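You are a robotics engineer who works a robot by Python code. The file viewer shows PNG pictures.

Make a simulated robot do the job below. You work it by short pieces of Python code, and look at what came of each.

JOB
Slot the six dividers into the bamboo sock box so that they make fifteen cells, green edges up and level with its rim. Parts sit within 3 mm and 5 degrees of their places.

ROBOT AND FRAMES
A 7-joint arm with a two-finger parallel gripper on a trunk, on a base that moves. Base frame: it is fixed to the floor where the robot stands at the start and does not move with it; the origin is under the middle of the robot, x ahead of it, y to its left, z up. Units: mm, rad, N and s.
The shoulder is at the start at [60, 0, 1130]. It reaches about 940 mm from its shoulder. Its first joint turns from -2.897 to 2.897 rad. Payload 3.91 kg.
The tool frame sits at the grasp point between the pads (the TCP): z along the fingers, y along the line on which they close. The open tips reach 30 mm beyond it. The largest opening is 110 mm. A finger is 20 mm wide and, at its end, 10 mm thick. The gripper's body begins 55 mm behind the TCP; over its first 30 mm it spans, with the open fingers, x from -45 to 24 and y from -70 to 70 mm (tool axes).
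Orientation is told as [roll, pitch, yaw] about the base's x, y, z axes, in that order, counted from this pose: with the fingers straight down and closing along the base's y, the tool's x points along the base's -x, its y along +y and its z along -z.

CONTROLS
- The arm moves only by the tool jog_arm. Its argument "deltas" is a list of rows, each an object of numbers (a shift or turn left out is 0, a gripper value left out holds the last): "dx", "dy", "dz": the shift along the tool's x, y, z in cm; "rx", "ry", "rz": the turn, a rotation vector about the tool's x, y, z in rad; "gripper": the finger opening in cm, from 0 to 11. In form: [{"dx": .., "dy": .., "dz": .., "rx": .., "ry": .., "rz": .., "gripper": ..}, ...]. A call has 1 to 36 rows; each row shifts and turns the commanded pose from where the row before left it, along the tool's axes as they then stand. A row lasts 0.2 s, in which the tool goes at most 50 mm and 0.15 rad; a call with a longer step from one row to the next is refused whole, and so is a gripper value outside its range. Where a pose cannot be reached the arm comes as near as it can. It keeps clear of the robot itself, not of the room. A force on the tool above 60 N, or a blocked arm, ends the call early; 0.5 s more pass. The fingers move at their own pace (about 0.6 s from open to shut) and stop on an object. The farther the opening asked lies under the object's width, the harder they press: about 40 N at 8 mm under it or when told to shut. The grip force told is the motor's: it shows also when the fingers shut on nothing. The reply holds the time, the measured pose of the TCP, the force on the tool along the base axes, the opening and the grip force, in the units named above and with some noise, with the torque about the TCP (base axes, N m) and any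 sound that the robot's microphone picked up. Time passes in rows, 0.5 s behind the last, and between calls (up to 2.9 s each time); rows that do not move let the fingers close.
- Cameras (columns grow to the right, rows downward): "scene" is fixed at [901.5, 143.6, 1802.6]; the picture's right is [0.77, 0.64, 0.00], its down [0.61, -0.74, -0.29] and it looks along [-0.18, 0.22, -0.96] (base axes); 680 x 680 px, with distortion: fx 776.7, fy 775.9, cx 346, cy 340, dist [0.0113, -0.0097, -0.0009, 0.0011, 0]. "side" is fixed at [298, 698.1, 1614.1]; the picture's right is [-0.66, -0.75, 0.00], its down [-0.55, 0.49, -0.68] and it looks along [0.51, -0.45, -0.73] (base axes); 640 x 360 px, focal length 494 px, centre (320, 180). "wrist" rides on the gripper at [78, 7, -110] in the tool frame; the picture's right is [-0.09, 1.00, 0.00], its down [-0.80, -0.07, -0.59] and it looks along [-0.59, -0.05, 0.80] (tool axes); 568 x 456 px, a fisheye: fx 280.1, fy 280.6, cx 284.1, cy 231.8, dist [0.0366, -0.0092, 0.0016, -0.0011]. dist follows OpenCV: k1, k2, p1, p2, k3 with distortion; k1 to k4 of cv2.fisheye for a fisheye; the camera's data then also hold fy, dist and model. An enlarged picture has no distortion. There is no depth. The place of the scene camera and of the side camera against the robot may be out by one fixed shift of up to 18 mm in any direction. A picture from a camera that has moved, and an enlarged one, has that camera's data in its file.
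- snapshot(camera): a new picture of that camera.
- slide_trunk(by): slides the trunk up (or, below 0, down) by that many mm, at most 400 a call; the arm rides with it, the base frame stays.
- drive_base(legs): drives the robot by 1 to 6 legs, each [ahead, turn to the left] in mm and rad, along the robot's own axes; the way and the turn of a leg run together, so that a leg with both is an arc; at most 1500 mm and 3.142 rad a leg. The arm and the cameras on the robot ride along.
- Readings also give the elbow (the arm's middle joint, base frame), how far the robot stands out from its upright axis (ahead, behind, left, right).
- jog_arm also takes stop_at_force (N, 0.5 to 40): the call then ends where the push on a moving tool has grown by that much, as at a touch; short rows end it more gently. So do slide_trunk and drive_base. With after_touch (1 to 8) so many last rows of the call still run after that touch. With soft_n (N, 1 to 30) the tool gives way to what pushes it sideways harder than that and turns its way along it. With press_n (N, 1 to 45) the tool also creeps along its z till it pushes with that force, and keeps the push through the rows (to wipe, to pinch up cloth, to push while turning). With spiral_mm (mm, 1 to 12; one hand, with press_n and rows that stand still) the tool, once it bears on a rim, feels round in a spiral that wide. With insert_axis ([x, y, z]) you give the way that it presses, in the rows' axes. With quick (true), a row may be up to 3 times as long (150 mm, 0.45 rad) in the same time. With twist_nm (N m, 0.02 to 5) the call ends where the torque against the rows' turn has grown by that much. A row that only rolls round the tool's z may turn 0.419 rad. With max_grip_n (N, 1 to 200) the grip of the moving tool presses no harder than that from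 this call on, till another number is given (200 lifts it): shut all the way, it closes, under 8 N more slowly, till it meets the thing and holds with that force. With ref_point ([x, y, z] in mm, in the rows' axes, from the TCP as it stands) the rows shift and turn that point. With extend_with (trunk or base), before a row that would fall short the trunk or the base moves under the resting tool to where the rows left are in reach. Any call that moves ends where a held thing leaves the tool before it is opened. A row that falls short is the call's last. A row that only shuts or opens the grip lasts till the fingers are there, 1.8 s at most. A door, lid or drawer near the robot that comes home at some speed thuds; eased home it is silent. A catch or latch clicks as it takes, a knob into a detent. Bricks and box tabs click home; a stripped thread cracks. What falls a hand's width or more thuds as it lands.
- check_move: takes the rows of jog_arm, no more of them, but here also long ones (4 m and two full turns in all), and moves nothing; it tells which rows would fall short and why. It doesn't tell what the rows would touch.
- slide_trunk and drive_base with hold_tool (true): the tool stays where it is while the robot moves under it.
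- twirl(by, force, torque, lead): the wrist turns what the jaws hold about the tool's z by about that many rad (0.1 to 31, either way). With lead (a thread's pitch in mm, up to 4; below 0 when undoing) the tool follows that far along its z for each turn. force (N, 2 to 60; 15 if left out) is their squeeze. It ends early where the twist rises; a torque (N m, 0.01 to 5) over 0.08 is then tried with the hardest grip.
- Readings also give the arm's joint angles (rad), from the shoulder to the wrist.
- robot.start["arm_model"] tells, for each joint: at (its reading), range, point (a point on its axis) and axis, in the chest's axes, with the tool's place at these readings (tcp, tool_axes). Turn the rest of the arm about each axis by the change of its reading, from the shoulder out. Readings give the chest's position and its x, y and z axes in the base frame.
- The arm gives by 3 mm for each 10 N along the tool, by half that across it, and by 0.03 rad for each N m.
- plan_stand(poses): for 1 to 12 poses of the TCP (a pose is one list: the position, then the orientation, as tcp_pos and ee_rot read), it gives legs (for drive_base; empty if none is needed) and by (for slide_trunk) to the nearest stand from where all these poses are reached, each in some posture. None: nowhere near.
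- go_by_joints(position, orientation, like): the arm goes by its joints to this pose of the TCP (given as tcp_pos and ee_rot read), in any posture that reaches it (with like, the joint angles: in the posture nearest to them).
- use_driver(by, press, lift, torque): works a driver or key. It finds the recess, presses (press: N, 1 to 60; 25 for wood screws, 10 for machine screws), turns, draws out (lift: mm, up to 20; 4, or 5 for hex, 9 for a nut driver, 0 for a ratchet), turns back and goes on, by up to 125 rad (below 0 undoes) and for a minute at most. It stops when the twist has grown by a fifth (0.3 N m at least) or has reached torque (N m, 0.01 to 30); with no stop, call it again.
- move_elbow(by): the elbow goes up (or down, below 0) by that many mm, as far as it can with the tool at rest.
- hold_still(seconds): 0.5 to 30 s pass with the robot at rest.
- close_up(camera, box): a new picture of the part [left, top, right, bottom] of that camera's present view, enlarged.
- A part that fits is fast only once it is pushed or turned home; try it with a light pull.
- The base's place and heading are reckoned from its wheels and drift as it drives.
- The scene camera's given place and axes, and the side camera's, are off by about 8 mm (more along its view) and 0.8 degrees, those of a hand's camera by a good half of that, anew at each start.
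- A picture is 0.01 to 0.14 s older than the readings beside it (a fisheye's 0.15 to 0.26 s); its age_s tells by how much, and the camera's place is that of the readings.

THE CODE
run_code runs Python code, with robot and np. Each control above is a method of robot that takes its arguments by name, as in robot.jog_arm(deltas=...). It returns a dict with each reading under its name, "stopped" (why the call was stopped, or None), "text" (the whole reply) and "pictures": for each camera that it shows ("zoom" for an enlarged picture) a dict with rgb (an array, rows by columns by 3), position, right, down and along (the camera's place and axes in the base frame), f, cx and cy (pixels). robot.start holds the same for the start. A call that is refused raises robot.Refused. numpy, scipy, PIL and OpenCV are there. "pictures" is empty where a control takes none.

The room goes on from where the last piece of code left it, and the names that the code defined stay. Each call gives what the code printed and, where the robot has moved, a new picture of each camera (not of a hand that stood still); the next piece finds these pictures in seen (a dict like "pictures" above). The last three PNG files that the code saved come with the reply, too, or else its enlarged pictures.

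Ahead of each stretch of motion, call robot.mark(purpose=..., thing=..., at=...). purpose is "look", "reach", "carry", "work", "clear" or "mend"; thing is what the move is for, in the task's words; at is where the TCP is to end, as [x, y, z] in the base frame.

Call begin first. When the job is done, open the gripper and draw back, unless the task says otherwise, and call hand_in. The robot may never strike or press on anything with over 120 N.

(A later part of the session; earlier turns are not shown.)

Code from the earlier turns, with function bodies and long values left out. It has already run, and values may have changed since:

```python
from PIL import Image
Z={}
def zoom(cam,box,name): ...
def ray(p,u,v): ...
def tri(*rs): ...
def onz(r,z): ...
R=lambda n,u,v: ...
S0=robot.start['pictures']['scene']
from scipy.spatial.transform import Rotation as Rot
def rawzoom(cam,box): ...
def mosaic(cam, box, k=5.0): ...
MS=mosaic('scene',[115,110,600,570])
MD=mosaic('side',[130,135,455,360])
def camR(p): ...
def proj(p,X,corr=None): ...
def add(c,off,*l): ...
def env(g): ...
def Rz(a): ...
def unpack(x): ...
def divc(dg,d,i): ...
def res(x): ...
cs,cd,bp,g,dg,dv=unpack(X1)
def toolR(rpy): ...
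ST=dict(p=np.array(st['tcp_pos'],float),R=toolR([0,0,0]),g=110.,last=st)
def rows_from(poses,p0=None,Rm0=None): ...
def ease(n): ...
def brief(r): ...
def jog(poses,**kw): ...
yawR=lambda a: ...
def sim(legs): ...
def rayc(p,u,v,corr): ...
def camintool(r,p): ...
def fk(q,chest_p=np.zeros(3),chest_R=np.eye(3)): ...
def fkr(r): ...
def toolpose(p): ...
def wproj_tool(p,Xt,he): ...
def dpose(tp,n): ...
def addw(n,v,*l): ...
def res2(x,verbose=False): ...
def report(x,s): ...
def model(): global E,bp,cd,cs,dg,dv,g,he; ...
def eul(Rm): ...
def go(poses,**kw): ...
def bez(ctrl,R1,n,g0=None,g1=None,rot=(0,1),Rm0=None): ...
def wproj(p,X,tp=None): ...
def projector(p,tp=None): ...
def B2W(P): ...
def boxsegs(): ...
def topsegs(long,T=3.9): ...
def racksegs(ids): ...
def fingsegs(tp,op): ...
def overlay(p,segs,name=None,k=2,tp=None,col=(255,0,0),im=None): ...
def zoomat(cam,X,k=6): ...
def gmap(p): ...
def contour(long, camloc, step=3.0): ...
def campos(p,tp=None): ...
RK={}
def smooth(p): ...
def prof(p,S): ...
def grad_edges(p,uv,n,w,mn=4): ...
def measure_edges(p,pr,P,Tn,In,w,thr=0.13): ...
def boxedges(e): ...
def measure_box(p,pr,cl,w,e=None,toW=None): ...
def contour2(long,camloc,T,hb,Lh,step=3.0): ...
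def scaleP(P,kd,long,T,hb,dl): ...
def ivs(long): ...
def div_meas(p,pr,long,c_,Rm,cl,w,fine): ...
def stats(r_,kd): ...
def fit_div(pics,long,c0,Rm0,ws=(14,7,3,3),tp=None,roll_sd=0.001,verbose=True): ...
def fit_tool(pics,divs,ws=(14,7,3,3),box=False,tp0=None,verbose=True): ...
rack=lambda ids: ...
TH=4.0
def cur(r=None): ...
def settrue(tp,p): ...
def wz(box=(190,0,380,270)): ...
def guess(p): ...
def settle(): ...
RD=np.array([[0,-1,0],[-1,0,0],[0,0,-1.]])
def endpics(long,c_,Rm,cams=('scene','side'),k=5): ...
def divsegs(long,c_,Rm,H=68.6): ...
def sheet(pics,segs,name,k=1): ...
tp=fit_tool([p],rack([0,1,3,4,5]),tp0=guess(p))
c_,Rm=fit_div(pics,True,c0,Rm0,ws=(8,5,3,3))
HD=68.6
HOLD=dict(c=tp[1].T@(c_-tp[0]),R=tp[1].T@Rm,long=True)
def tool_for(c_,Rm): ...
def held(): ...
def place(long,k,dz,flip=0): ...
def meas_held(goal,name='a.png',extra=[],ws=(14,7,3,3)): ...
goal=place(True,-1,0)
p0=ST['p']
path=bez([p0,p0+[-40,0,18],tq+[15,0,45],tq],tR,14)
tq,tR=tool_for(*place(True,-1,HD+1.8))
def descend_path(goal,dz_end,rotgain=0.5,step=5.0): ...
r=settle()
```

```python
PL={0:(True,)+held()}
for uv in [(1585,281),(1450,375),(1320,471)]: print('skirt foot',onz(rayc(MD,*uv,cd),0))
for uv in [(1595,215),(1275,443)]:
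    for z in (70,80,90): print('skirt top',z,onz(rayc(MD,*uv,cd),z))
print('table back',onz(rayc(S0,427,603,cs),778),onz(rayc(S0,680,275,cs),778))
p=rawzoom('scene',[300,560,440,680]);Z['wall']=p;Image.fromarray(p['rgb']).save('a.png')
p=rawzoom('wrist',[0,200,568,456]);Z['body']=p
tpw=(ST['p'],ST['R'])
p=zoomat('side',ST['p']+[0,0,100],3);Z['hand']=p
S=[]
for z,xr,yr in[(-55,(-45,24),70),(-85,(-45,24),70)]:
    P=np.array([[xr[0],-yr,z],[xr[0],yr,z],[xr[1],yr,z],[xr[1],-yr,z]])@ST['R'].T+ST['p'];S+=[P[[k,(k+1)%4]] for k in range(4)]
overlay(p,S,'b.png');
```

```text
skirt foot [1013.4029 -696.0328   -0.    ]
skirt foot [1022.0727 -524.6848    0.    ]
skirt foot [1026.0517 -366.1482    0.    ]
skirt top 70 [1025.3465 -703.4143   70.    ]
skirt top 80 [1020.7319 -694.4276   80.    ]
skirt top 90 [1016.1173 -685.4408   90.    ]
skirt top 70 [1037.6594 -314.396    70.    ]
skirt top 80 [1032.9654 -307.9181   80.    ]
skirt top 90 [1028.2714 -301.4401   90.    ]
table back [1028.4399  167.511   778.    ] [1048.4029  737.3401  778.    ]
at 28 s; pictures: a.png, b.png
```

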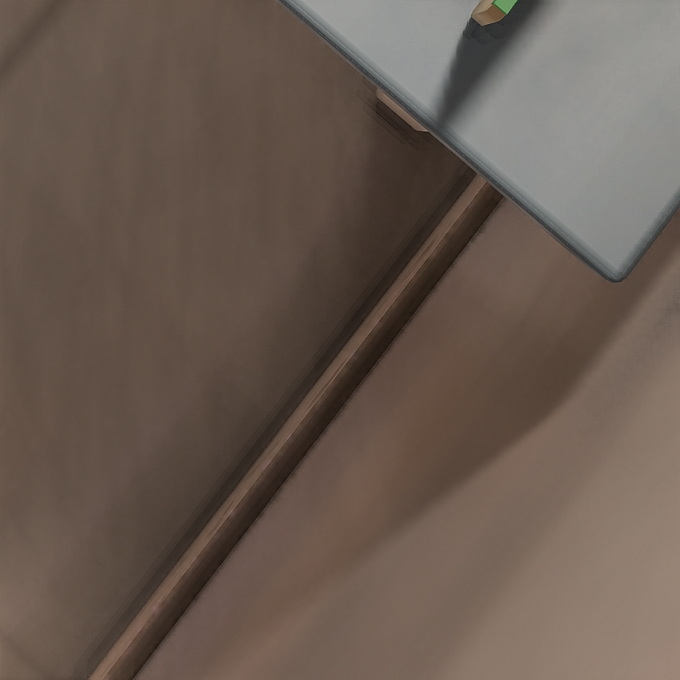

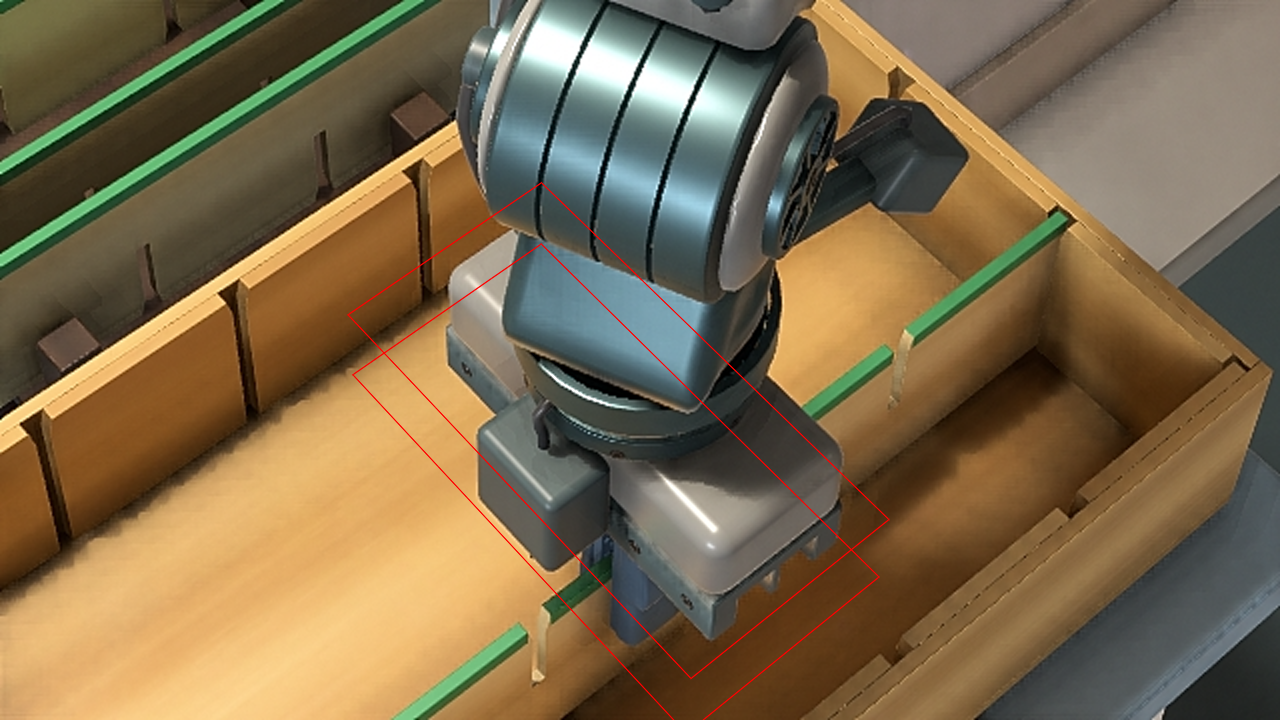

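```python
for uv,z in [((87,680),0),((472,170),0),((134,680),75),((502,197),75)]:
    X=onz(rayc(Z['wall'],*uv,cs),z);print(X,'at y=376:',X[0]+0.0274*(376-X[1]))
def to_rack(i,hz=40):
    c_,Rm=RK[i];tgt=c_+[0,0,hz];p0=ST['p'];Rg=yawR(np.pi/2-0.0272)
    return tgt,Rg
tgt,Rg=to_rack(5);p0=ST['p']
def leave_path(tgt,Rg,n2=14,rot=(0,1)):
    p0=ST['p'].copy();Rm0=ST['R']
    A=[(p0+[0,0,h],Rm0,12) for h in(0.8,2.5,10,24,40)]
    ctrl=[p0+[0,0,40],p0+[0,0,90],tgt+[0,0,55],tgt]
    from math import comb
    tt=np.linspace(0,1,400);B=np.array([comb(3,i)*tt**i*(1-tt)**(3-i) for i in range(4)]).T@np.array(ctrl)
    L=np.r_[0,np.cumsum(np.linalg.norm(np.diff(B,axis=0),axis=1))]
    v=np.sin(np.linspace(0.6,np.pi-0.13,n2));sv=np.cumsum(v)/v.sum();w=Rot.from_matrix(Rg@Rm0.T).as_rotvec()
    for s_ in sv:
        q=np.array([np.interp(s_*L[-1],L,B[:,j]) for j in range(3)]);u=np.clip((s_-rot[0])/(rot[1]-rot[0]),0,1)
        A.append((q,Rot.from_rotvec(w*u).as_matrix()@Rm0,12))
    return A
path=leave_path(tgt,Rg,15);print(np.array([q[0] for q in path]).round(0).tolist());print(robot.check_move(deltas=rows_from(path))['text'])
```

```text
[1030.7341  -85.5453    0.    ] at y=376: 1043.380396728209
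[1035.1933  188.7096    0.    ] at y=376: 1040.3250299945773
[1041.5731  -64.2894   75.    ] at y=376: 1053.637010767183
[1047.3173  185.4581   75.    ] at y=376: 1052.5381834459697
[[616.0, 385.0, 853.0], [616.0, 385.0, 855.0], [616.0, 385.0, 862.0], [616.0, 385.0, 876.0], [616.0, 385.0, 892.0], [628.0, 384.0, 907.0], [650.0, 384.0, 916.0], [677.0, 383.0, 923.0], [707.0, 382.0, 927.0], [740.0, 382.0, 931.0], [775.0, 381.0, 933.0], [809.0, 380.0, 933.0], [842.0, 379.0, 932.0], [874.0, 378.0, 930.0], [903.0, 378.0, 927.0], [927.0, 377.0, 922.0], [947.0, 377.0, 915.0], [961.0, 376.0, 908.0], [967.0, 376.0, 900.0], [967.0, 376.0, 895.0]]
every row is in reach
at 28 s; pictures: scene, wrist, side
```

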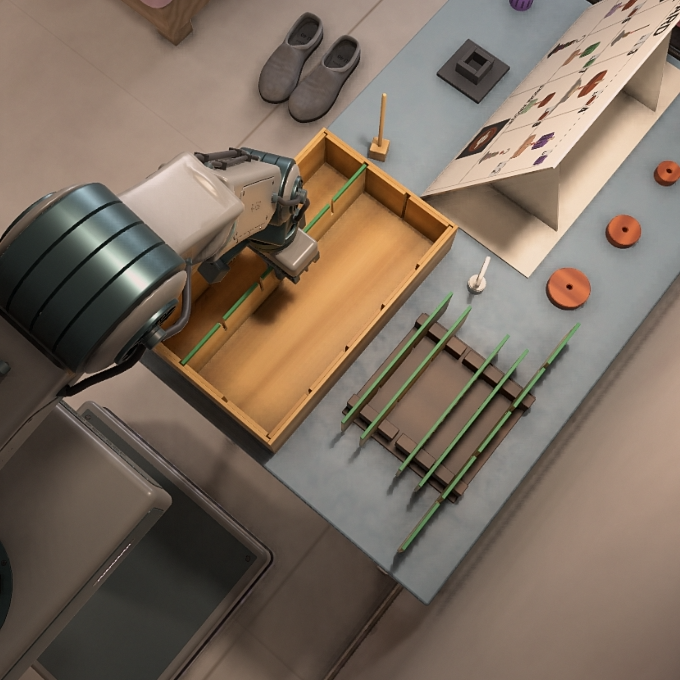

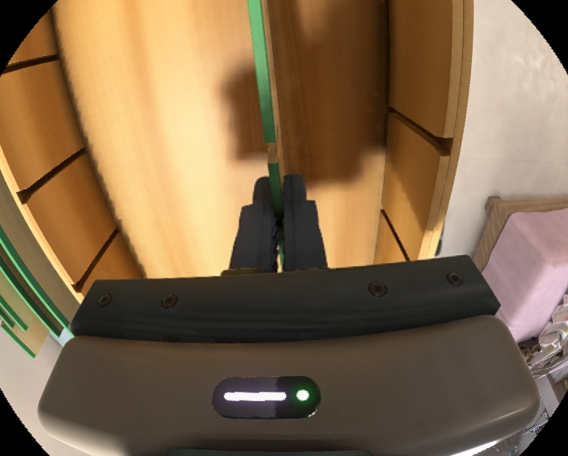

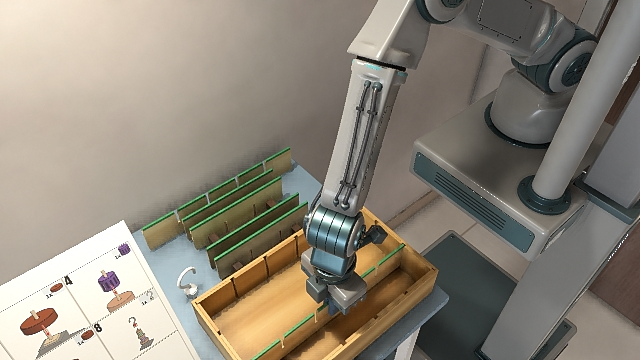

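```python
for uv,z in [((308,195),1050),((307,215),1010),((319,258),915)]: print('wrist extent',(onz(rayc(S0,*uv,cs),z)-ST['p']).round(0))
def release(thing,extra=1.8):
    p0=ST['p'].copy();Rm0=ST['R']
    robot.mark(purpose='clear',thing=thing,at=[float(v) for v in p0+[0,0,44]])
    rows=[dict(gripper=1.2)]+rows_from([(p0+[0,0,(44+extra)*s_],Rm0,12) for s_ in ease(4)])
    r=robot.jog_arm(deltas=rows);brief(r);cur(r);return r
def reach(i,thing,n=14):
    tgt,Rg=to_rack(i);p0=ST['p'].copy()
    robot.mark(purpose='reach',thing=thing,at=[float(v) for v in RK[i][0]+[0,0,-5]])
    d=tgt-p0;r=go(bez([p0,p0+0.15*d+[0,0,22],tgt-0.1*d+[0,0,28],tgt],Rg,n,g1=12));r=settle();return r
def locate(ids,name='a.png',box=(150,0,420,270)):
    p=wz(box);tp=fit_tool([p],rack(ids),tp0=guess(p));settrue(tp,p)
    overlay(p,racksegs(ids)+fingsegs(tp,11.7),name,tp=tp,k=1.3);return tp
release('first long divider')
r=reach(5,'second long divider');print(r['joint angles'],r['elbow'],r['contact_force'])
tp=locate([0,1,3,4,5]);print(RK[5][0])
```

```text
wrist extent [ 41.  26. 198.]
wrist extent [ 41.  21. 158.]
wrist extent [57. 18. 63.]
{'stopped': None, 't': 29.8, 'tcp_pos': [617.4, 384.9, 900.3], 'ee_rot': [-0.01, 0.001, 1.546], 'contact_force': [0.3, -0.7, 0.4], 'moment': [0.0, 0.01, -0.02], 'opening': 12.3, 'grip_force': 0.0}
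{'stopped': None, 't': 32.9, 'tcp_pos': [968.5, 376.6, 897.5], 'ee_rot': [-0.003, 0.003, 1.547], 'contact_force': [-0.5, 0.0, -0.1], 'moment': [0.01, 0.01, -0.05], 'opening': 12.3, 'grip_force': 0.0}
  pose [967.59 374.56 895.38] [-0.0016  0.0015  1.5487] err [ 0.12 -1.51  0.22] [-0.0016 -0.0016  0.0051]
[-0.742, 1.045, 0.429, 1.288, -0.48, 0.909, -0.29] [859.3, 100.7, 1292.6] [0.0, -0.1, -0.2]
    [(0, 161, -0.1, 0.35), (1, 15, 0.03, 0.02), (2, 13, -0.1, 0.3), (4, 128, -0.1, 0.56)]
    true-reading [ 1.2578 -0.5482  1.1183 -0.      0.0012 -0.0011]
  true [968.89 374.32 896.21] [-0.0014  0.0015  1.5472]
[967.4629 376.0732 855.1555]
at 33 s; pictures: scene, wrist, side, a.png
```

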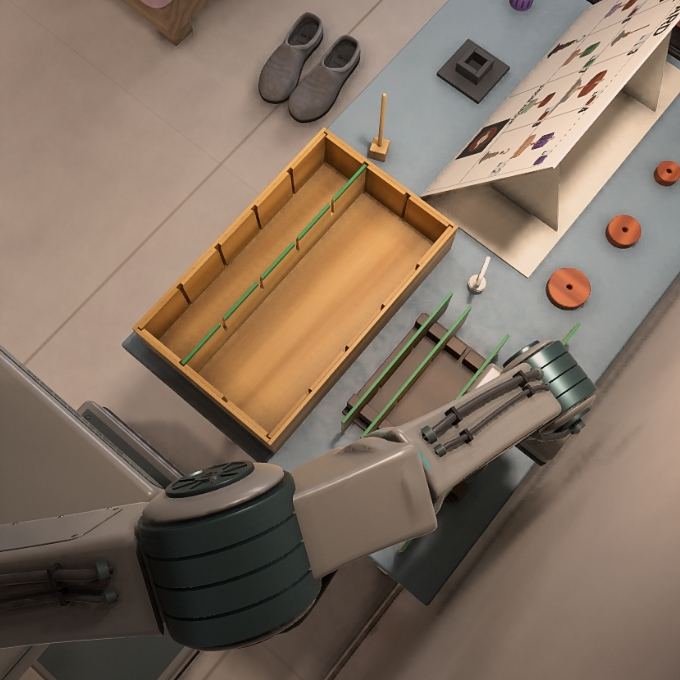

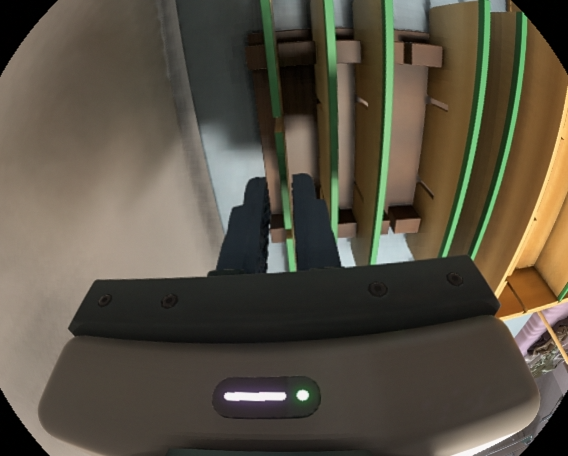

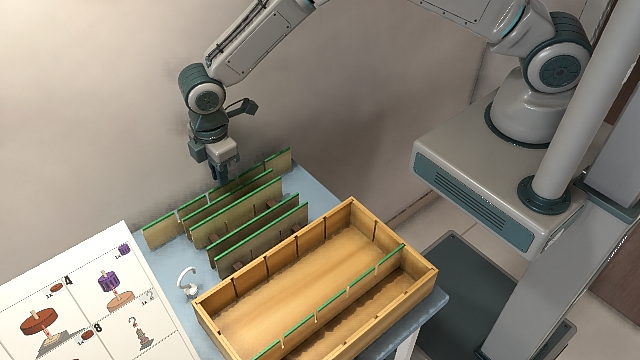

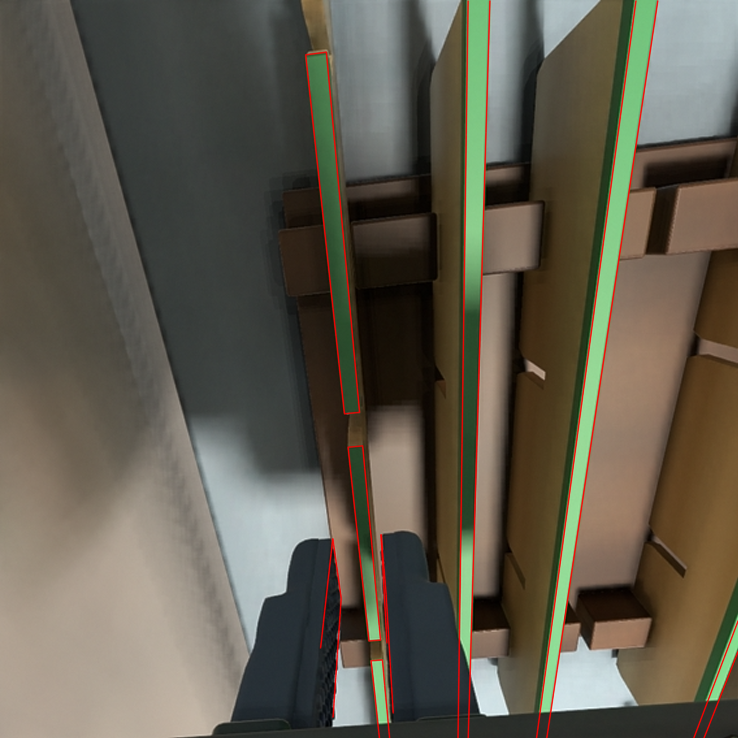

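```python
def halfrot(R1,gain=0.5): return Rot.from_rotvec(gain*Rot.from_matrix(R1@ST['R'].T).as_rotvec()).as_matrix()@ST['R']
def grasp(i,ids):
    c_,Rm=RK[i];tgt=c_+[0,0,-5];Rg=halfrot(yawR(np.pi/2-0.0272));p0=ST['p'].copy()
    path=bez([p0,np.r_[tgt[:2],p0[2]-5],np.r_[tgt[:2],p0[2]-10],tgt],Rg,5)
    r=robot.jog_arm(deltas=rows_from(path)+[dict(dz=0),dict(gripper=0)]);brief(r);cur(r)
    p=wz((150,0,420,270));tp=fit_tool([p],rack(ids),tp0=guess(p));settrue(tp,p)
    c_t=tp[1].T@(c_-tp[0]);print('  divider in tool',c_t.round(2));c_t[1]=-0.2
    pitch=Rot.from_matrix(RD.T@tp[1].T@Rm).as_rotvec()[0]
    HOLD.update(c=c_t,R=RD@Rot.from_rotvec([pitch,0,-0.0027]).as_matrix(),long=i in(2,5));return r
def carry_path(tq,tR,n=22,up=74,apex=30,rot=(0.3,0.9)):
    from math import comb
    p0=ST['p'].copy();Rm0=ST['R'];a_=p0+[0,0,up]
    ctrl=np.array([a_,a_+[0,0,apex+12],tq+[0,0,apex+12],tq])
    tt=np.linspace(0,1,400);B=np.vstack([np.linspace(p0,a_,50)[:-1],np.array([comb(3,i)*tt**i*(1-tt)**(3-i) for i in range(4)]).T@ctrl])
    L=np.r_[0,np.cumsum(np.linalg.norm(np.diff(B,axis=0),axis=1))];w=Rot.from_matrix(tR@Rm0.T).as_rotvec();out=[]
    for s_ in ease(n):
        q=np.array([np.interp(s_*L[-1],L,B[:,j]) for j in range(3)]);u=np.clip((s_-rot[0])/(rot[1]-rot[0]),0,1)
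        out.append((q,Rot.from_rotvec(w*u).as_matrix()@Rm0,None))
    return out
r=grasp(5,[0,1,3,4])
goal=place(True,1,0);tq,tR=tool_for(*place(True,1,HD+5))
path=carry_path(tq,tR,22,up=76);print(np.array([q[0] for q in path]).round(0).tolist())
```

```text
{'stopped': None, 't': 35.3, 'tcp_pos': [967.0, 378.9, 849.0], 'ee_rot': [-0.003, 0.001, 1.539], 'contact_force': [0.6, 0.7, 1.3], 'moment': [0.0, -0.04, 0.08], 'opening': 3.2, 'grip_force': 40.1}
    [(0, 72, -0.14, 0.45), (1, 42, -0.09, 0.09), (4, 54, -0.14, 0.21)]
    true-reading [ 0.7908  3.6601  0.3608  0.0007  0.0006 -0.0009]
  true [967.75 379.96 849.43] [-0.0033  0.0003  1.5387]
  divider in tool [ 3.89  0.14 -5.72]
[[968.0, 380.0, 851.0], [968.0, 380.0, 857.0], [968.0, 380.0, 866.0], [968.0, 380.0, 879.0], [968.0, 380.0, 895.0], [968.0, 380.0, 914.0], [963.0, 380.0, 934.0], [943.0, 381.0, 944.0], [918.0, 381.0, 950.0], [892.0, 382.0, 953.0], [866.0, 383.0, 955.0], [839.0, 383.0, 956.0], [813.0, 384.0, 956.0], [788.0, 385.0, 955.0], [765.0, 386.0, 953.0], [744.0, 386.0, 950.0], [725.0, 387.0, 946.0], [710.0, 387.0, 942.0], [698.0, 387.0, 937.0], [691.0, 388.0, 931.0], [688.0, 388.0, 926.0], [688.0, 388.0, 924.0]]
at 35 s; pictures: scene, wrist, side, 142_zoom.png
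```

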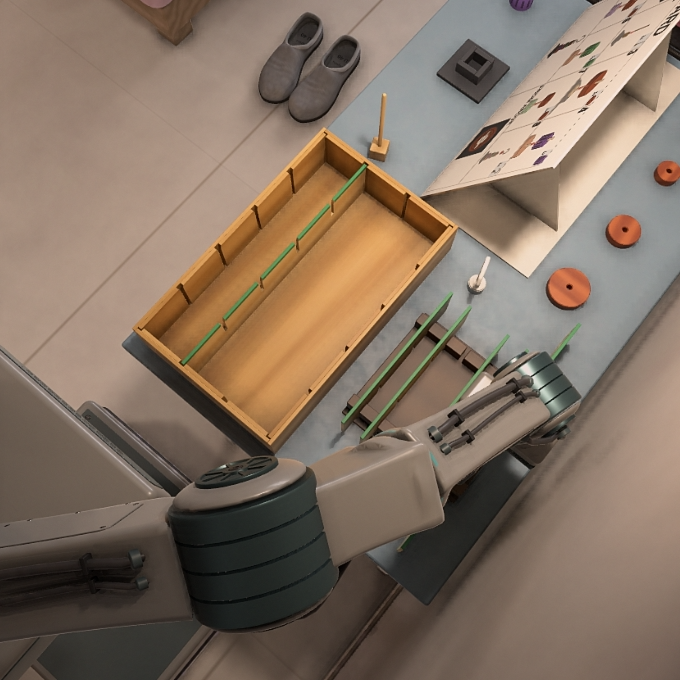

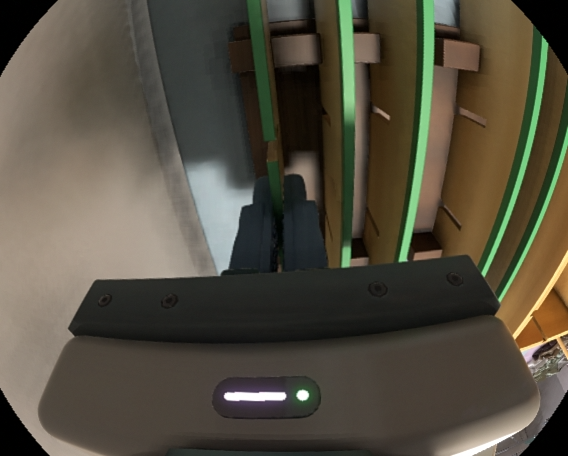

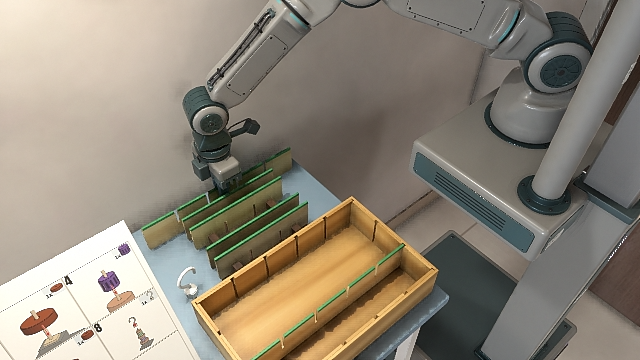

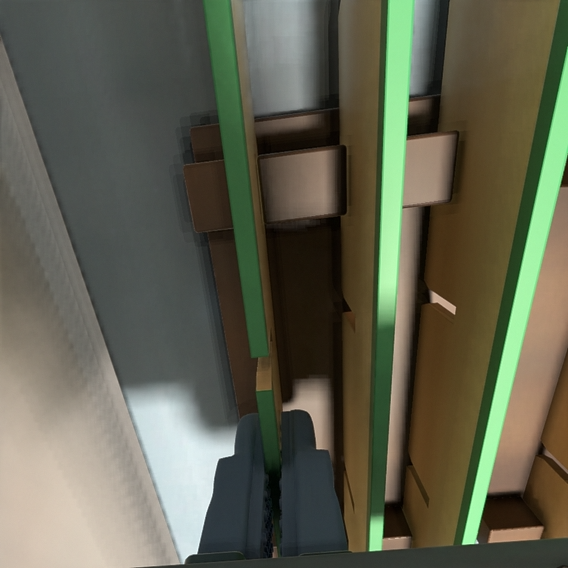

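```python
def sethold(i,tp):
    c_,Rm=RK[i];c_t=tp[1].T@(c_-tp[0]);print('  divider in tool',c_t.round(2));c_t[1]=-0.2
    pitch=Rot.from_matrix(RD.T@tp[1].T@Rm).as_rotvec()[0]
    HOLD.update(c=c_t,R=RD@Rot.from_rotvec([pitch,0,-0.0027]).as_matrix(),long=i in(2,5))
p=wz((150,0,420,270));g_=guess(p);tp=fit_tool([p],rack([0,1,3,4,5]),tp0=(g_[0]+[0,-3.5,0],g_[1]));settrue(tp,p);sethold(5,tp)
assert abs(HOLD['c'][0])<2
tq,tR=tool_for(*place(True,1,HD+4))
robot.mark(purpose='carry',thing='second long divider',at=[float(v) for v in tool_for(*goal)[0]])
r=go(carry_path(tq,tR,22,up=78));r=settle();brief(r)
pics=meas_held(goal)
```

```text
[(0, 102, -0.14, 0.71), (1, 41, -0.08, 0.09), (2, 6, 0.07, 0.07), (4, 62, -0.23, 0.54)]
    true-reading [ 0.0107 -0.1497  0.3919 -0.0022 -0.002   0.0011]
  true [967.76 376.31 849.83] [-0.0053  0.0024  1.5398]
  divider in tool [ 0.26  0.26 -5.33]
{'stopped': None, 't': 40.0, 'tcp_pos': [688.4, 385.1, 925.4], 'ee_rot': [0.006, -0.002, 1.545], 'contact_force': [-0.1, 0.0, -0.9], 'moment': [-0.01, 0.0, 0.01], 'opening': 3.2, 'grip_force': 40.1}
  pose [689.45 383.15 924.39] [0.0057 0.0019 1.5463] err [ 1.33 -0.84  1.08] [-0.0001  0.0057  0.0003]
{'stopped': None, 't': 40.5, 'tcp_pos': [688.4, 385.0, 925.4], 'ee_rot': [0.006, 0.0, 1.545], 'contact_force': [-0.4, 0.3, -0.1], 'moment': [-0.01, 0.0, -0.01], 'opening': 3.2, 'grip_force': 39.5}
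    [(0, 38, 0.02, 0.22), (2, 8, -0.42, 0.55), (4, 31, 0.05, 0.46)]
    [(0, 26, -0.3, 0.27), (2, 9, -0.66, 1.24), (4, 26, -0.43, 0.05)]
    [(0, 32, -0.17, 0.09), (1, 32, -0.07, 0.05), (2, 9, -0.11, 0.31), (4, 23, -0.74, 0.34)]
    [(0, 32, -0.15, 0.06), (1, 36, -0.07, 0.05), (2, 7, -0.12, 0.29), (4, 32, -0.29, 0.04)]
    sd [0.0129 0.0316 0.0291 0.0002 0.0002 0.0001]
  true [686.95 383.19 923.88] [0.0057 0.0005 1.5469]
  vs goal: top mid [-1.11 -0.84 73.18] rot [0.0011 0.0057 0.0008] bottom ends [array([-1.34, -0.77,  4.39]), array([-1.65, -0.77,  4.77])]
at 41 s; pictures: scene, wrist, side, a.png
```

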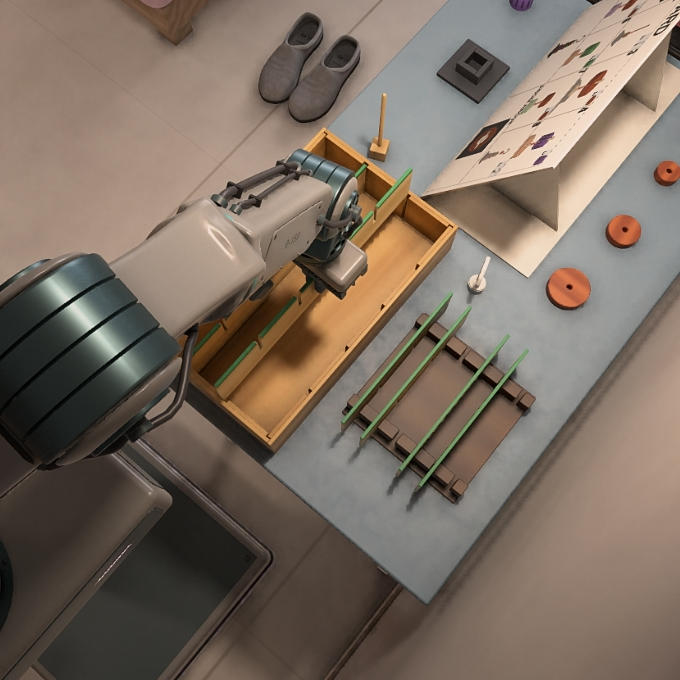

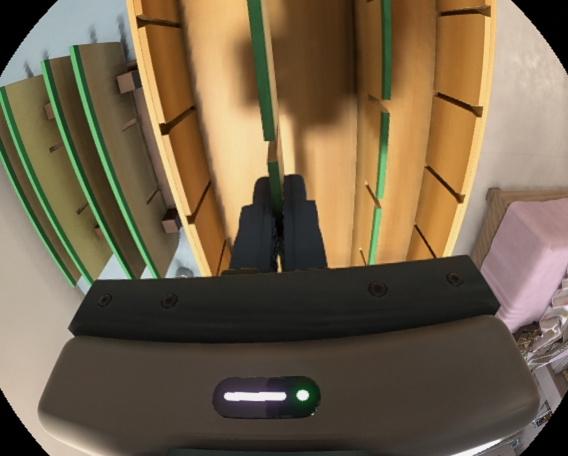

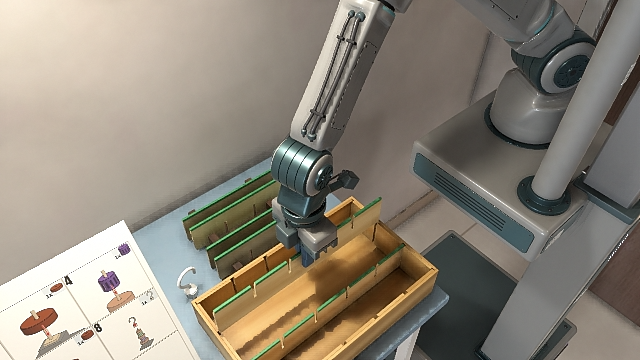

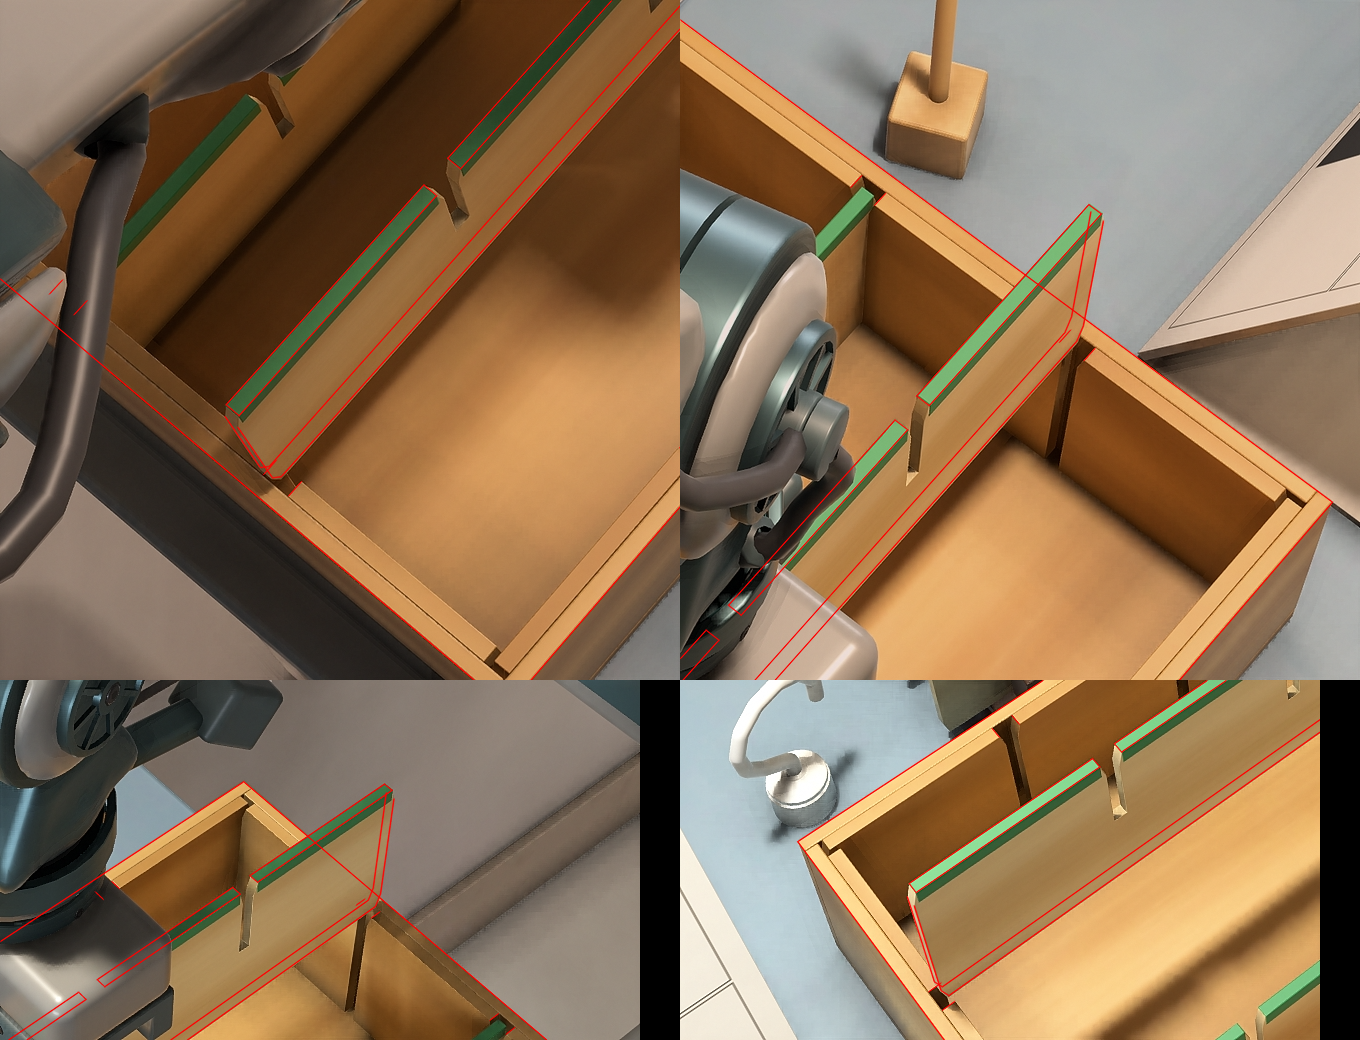

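```python
r=go(descend_path(goal,-1.5),stop_at_force=8);r=settle();brief(r)
pics=meas_held(goal,ws=(10,5,3,3))
```

```text
{'stopped': None, 't': 44.1, 'tcp_pos': [687.7, 386.0, 851.9], 'ee_rot': [0.004, 0.0, 1.545], 'contact_force': [1.2, 0.5, -1.0], 'moment': [0.07, -0.1, -0.06], 'opening': 3.2, 'grip_force': 40.6}
  pose [687.01 384.43 850.82] [0.0039 0.0002 1.5474] err [-1.09  0.43  1.62] [0.0009 0.001  0.0009]
{'stopped': None, 't': 44.6, 'tcp_pos': [687.7, 385.8, 851.9], 'ee_rot': [0.004, 0.0, 1.545], 'contact_force': [0.2, 0.3, 0.0], 'moment': [0.1, -0.03, -0.03], 'opening': 3.2, 'grip_force': 39.9}
    [(0, 42, -0.08, 0.21), (2, 8, -0.01, 0.55), (4, 36, 0.12, 0.57)]
    [(0, 27, -0.22, 0.2), (2, 9, -0.01, 0.72), (4, 27, -0.37, 0.08)]
    [(0, 34, -0.14, 0.07), (1, 33, -0.06, 0.05), (2, 9, -0.07, 0.06), (4, 19, -0.48, 0.41)]
    [(0, 37, -0.35, 0.38), (1, 38, -0.09, 0.06), (2, 9, -0.31, 0.14), (4, 37, -0.31, 0.04)]
    sd [0.0131 0.0268 0.0315 0.0002 0.0002 0.0001]
  true [687.79 384.4  851.22] [0.0049 0.0019 1.546 ]
  vs goal: top mid [-0.31  0.39  0.52] rot [-0.0003  0.0049 -0.0001] bottom ends [array([ -0.66,   0.37, -68.03]), array([ -0.63,   0.37, -68.14])]
at 45 s; pictures: scene, wrist, side, a.png
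```

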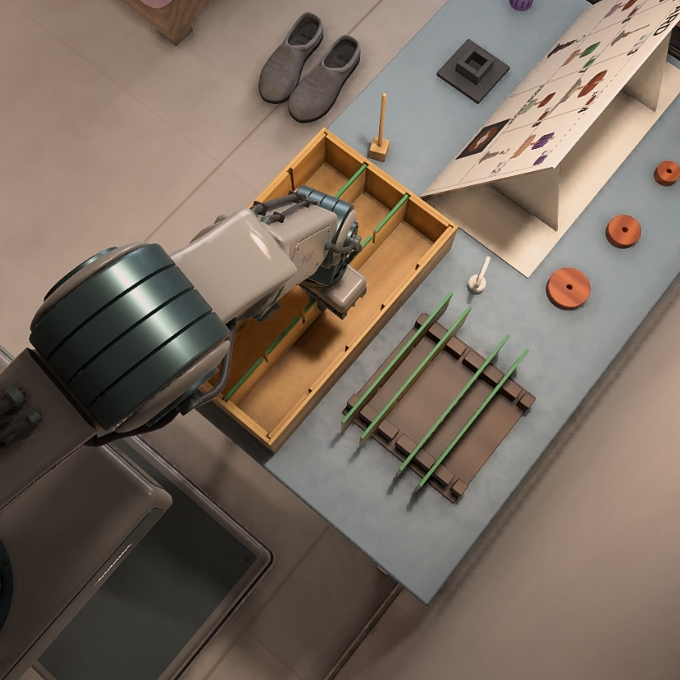

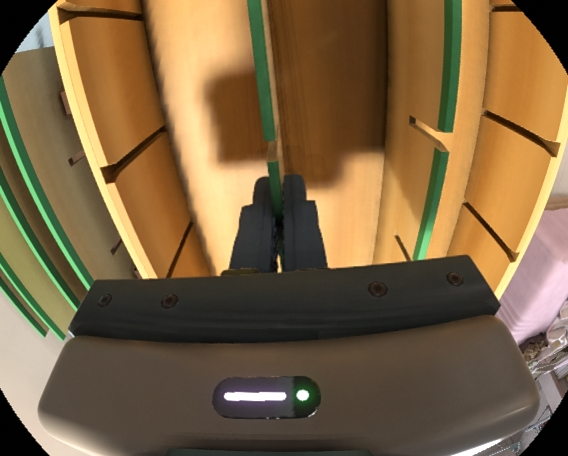

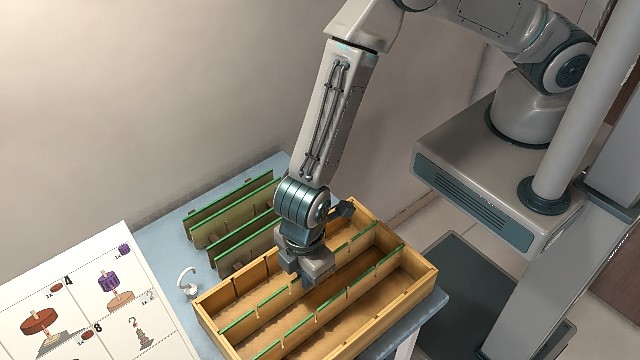

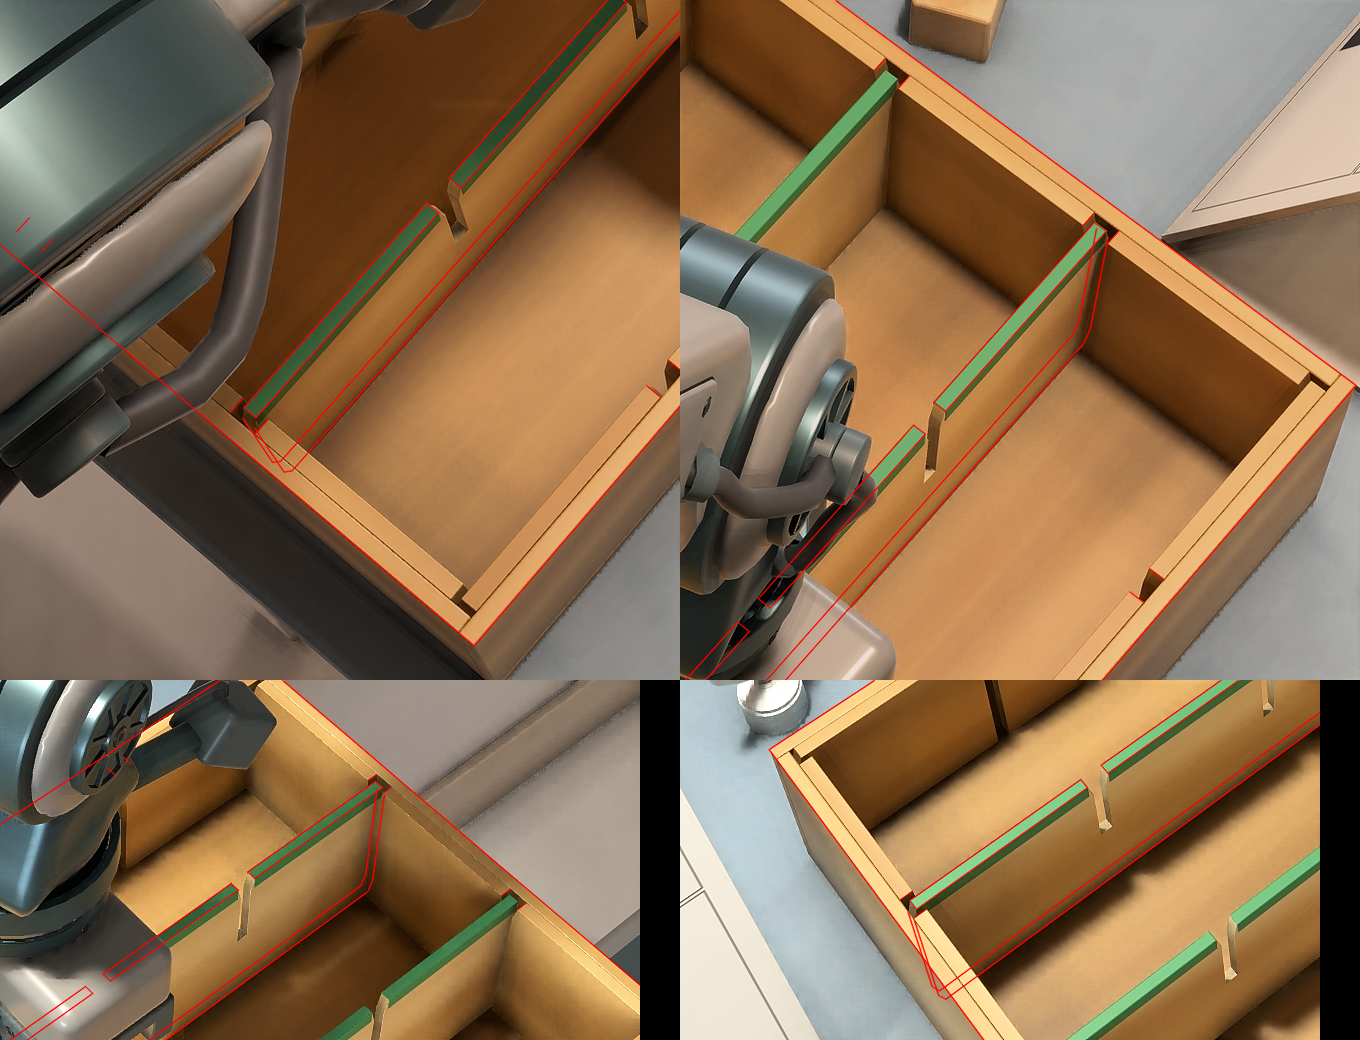

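```python
PL[1]=(True,)+held()
print('hook top',tri(rayc(MS,1050+822,800-65,cs),rayc(MD,305,662,cd)))
release('second long divider',extra=0.3)
r=reach(0,'first short divider',n=9)
def locate(ids,name='a.png',boxes=((150,0,420,270),(20,0,230,210),(340,0,550,210))):
    ps=[wz(b) for b in boxes];tp=fit_tool(ps,rack(ids)+list(PL.values()),tp0=guess(ps[0]),box=True);settrue(tp,ps[0])
    segs=racksegs(ids)+fingsegs(tp,11.7)+boxsegs()+[s_@Rm.T+c_ for lg,c_,Rm in PL.values() for s_ in topsegs(lg,TH)]
    Image.fromarray(np.hstack([overlay(p,segs,tp=tp,k=1) for p in ps])).save(name);return tp
tp=locate([0,1,3,4]);print(RK[0][0])
```

```text
hook top (array([826.8609, 542.3562, 876.0453]), [np.float64(9.332988490638911), np.float64(9.33298849063876)])
{'stopped': None, 't': 46.0, 'tcp_pos': [688.7, 387.4, 894.9], 'ee_rot': [0.004, 0.0, 1.545], 'contact_force': [0.2, -0.7, -0.4], 'moment': [-0.01, -0.01, -0.02], 'opening': 12.1, 'grip_force': 0.0}
{'stopped': None, 't': 48.2, 'tcp_pos': [818.0, 378.9, 894.6], 'ee_rot': [0.005, 0.004, 1.546], 'contact_force': [0.5, -1.0, 0.8], 'moment': [0.01, 0.03, 0.0], 'opening': 12.1, 'grip_force': 0.2}
  pose [817.05 377.16 894.54] [0.0034 0.003  1.5448] err [-0.4  -3.07 -0.18] [-0.0029  0.0035  0.0012]
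    [(0, 348, -0.23, 0.18), (1, 226, -0.1, 0.09), (2, 35, 0.03, 0.43), (3, 3, 0.14, 0.06), (4, 269, -0.43, 0.31), (9, 122, 0.28, 0.77)]
    true-reading [ 0.5789 -0.0439 -1.3729  0.0014  0.0037  0.0024]
  true [817.47 377.38 893.32] [0.0068 0.0012 1.5472]
[817.4498 380.2299 854.7232]
at 49 s; pictures: scene, wrist, side, a.png
```

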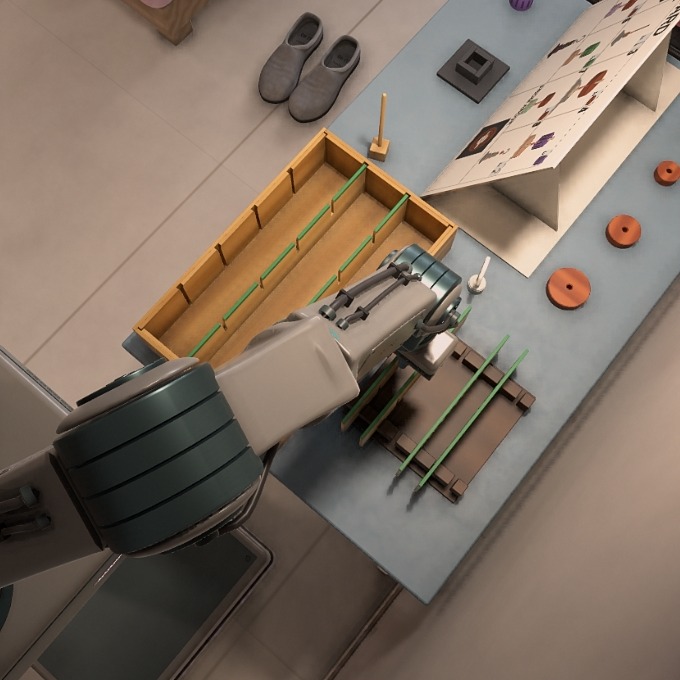

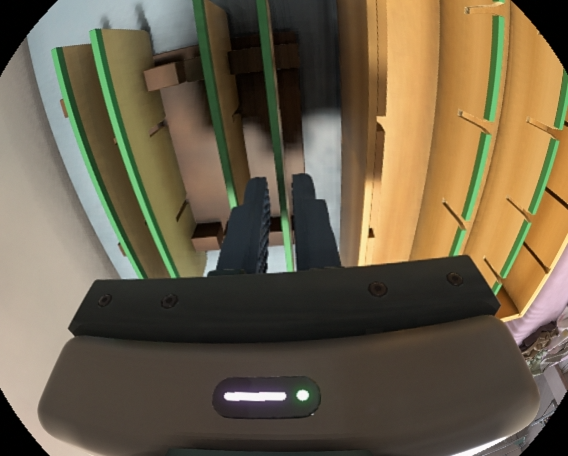

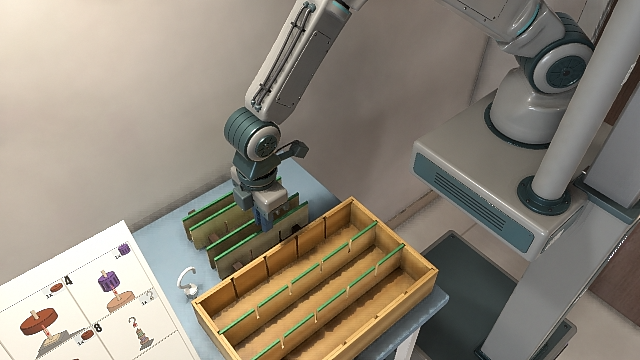

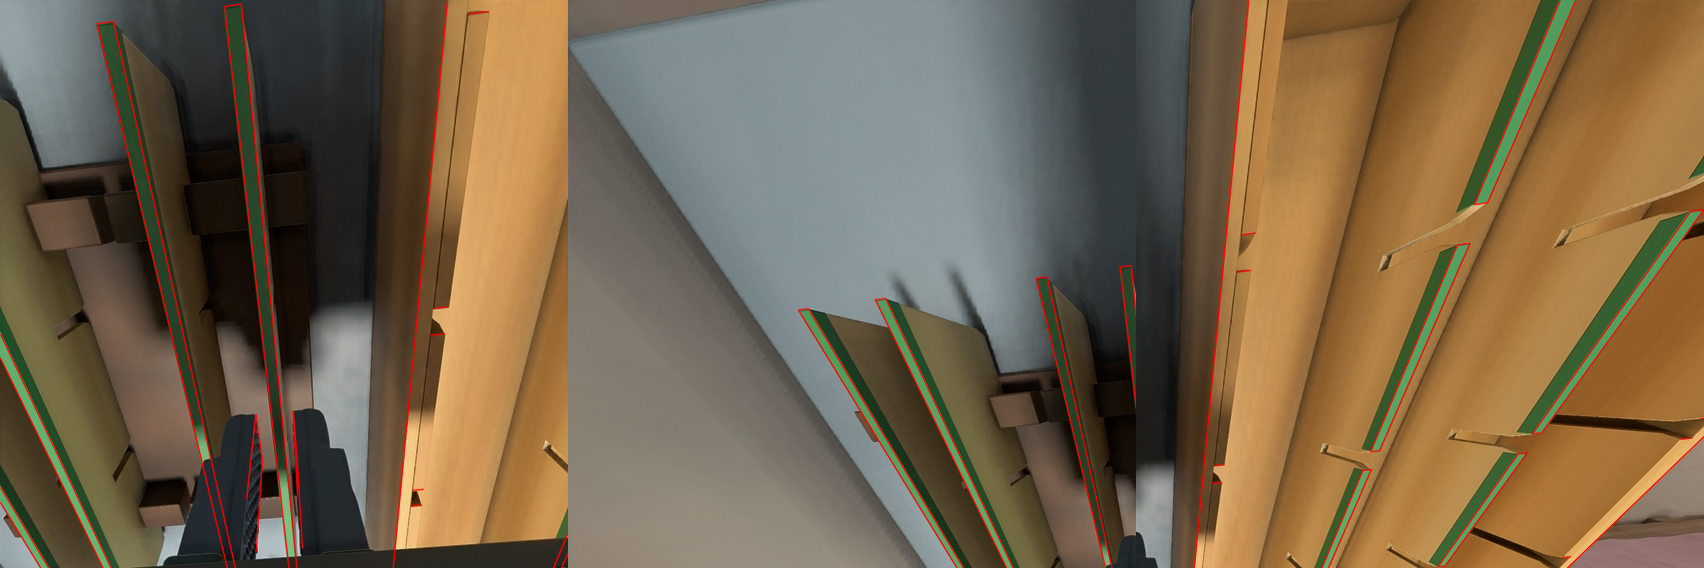

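```python
def grasp(i,ids):
    c_,Rm=RK[i];tgt=c_+[0,0,-5];Rg=halfrot(yawR(np.pi/2-0.0272));p0=ST['p'].copy()
    path=bez([p0,np.r_[tgt[:2],p0[2]-5],np.r_[tgt[:2],p0[2]-10],tgt],Rg,5)
    r=robot.jog_arm(deltas=rows_from(path)+[dict(dz=0),dict(gripper=0)]);brief(r);cur(r)
    assert r['stopped'] is None and 2<r['opening']<5,r['text']
    tp=locate(ids);sethold(i,tp);return r
r=grasp(0,[0,1,3,4])
goal=place(False,1.5,0,-1);tq,tR=tool_for(*place(False,1.5,HD+4,-1));print(tq,eul(tR))
path=carry_path(tq,tR,24,up=78,rot=(0.3,0.97));rows=rows_from(path)
print([round(abs(q['rz']),2) for q in rows]);print(np.array([q[0] for q in path]).round(0).tolist());print(robot.check_move(deltas=rows)['text'])
```

```text
{'stopped': None, 't': 50.2, 'tcp_pos': [817.1, 382.7, 849.4], 'ee_rot': [-0.005, -0.001, 1.546], 'contact_force': [-0.4, -0.7, 1.2], 'moment': [-0.02, -0.02, -0.02], 'opening': 3.1, 'grip_force': 39.5}
    [(0, 228, -0.29, 0.17), (1, 141, -0.18, 0.08), (2, 19, 0.01, 0.54), (3, 3, 0.17, 0.04), (4, 173, -0.67, 0.49), (9, 51, 0.84, 0.73)]
    true-reading [ 0.5343 -1.1625 -0.192   0.     -0.0033 -0.0013]
  true [817.6  380.79 849.19] [-0.0003 -0.0032  1.5476]
  divider in tool [ 0.55  0.14 -5.54]
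[655.8502 492.9191 923.095 ] [-0.     -0.0032 -0.0247]
[0.0, 0.0, 0.0, 0.0, 0.0, 0.0, 0.0, 0.0, 0.02, 0.15, 0.15, 0.15, 0.15, 0.15, 0.15, 0.14, 0.13, 0.12, 0.1, 0.09, 0.07, 0.02, 0.0, 0.0]
[[818.0, 381.0, 850.0], [818.0, 381.0, 854.0], [818.0, 381.0, 860.0], [818.0, 381.0, 869.0], [818.0, 381.0, 880.0], [818.0, 381.0, 893.0], [818.0, 381.0, 907.0], [818.0, 381.0, 923.0], [813.0, 384.0, 939.0], [799.0, 394.0, 948.0], [784.0, 404.0, 952.0], [768.0, 415.0, 955.0], [752.0, 426.0, 957.0], [737.0, 437.0, 957.0], [722.0, 447.0, 956.0], [707.0, 457.0, 954.0], [694.0, 466.0, 951.0], [683.0, 474.0, 948.0], [673.0, 481.0, 944.0], [665.0, 487.0, 939.0], [659.0, 490.0, 933.0], [657.0, 492.0, 928.0], [656.0, 493.0, 924.0], [656.0, 493.0, 923.0]]
every row is in reach
at 50 s; pictures: scene, wrist, side, a.png
```

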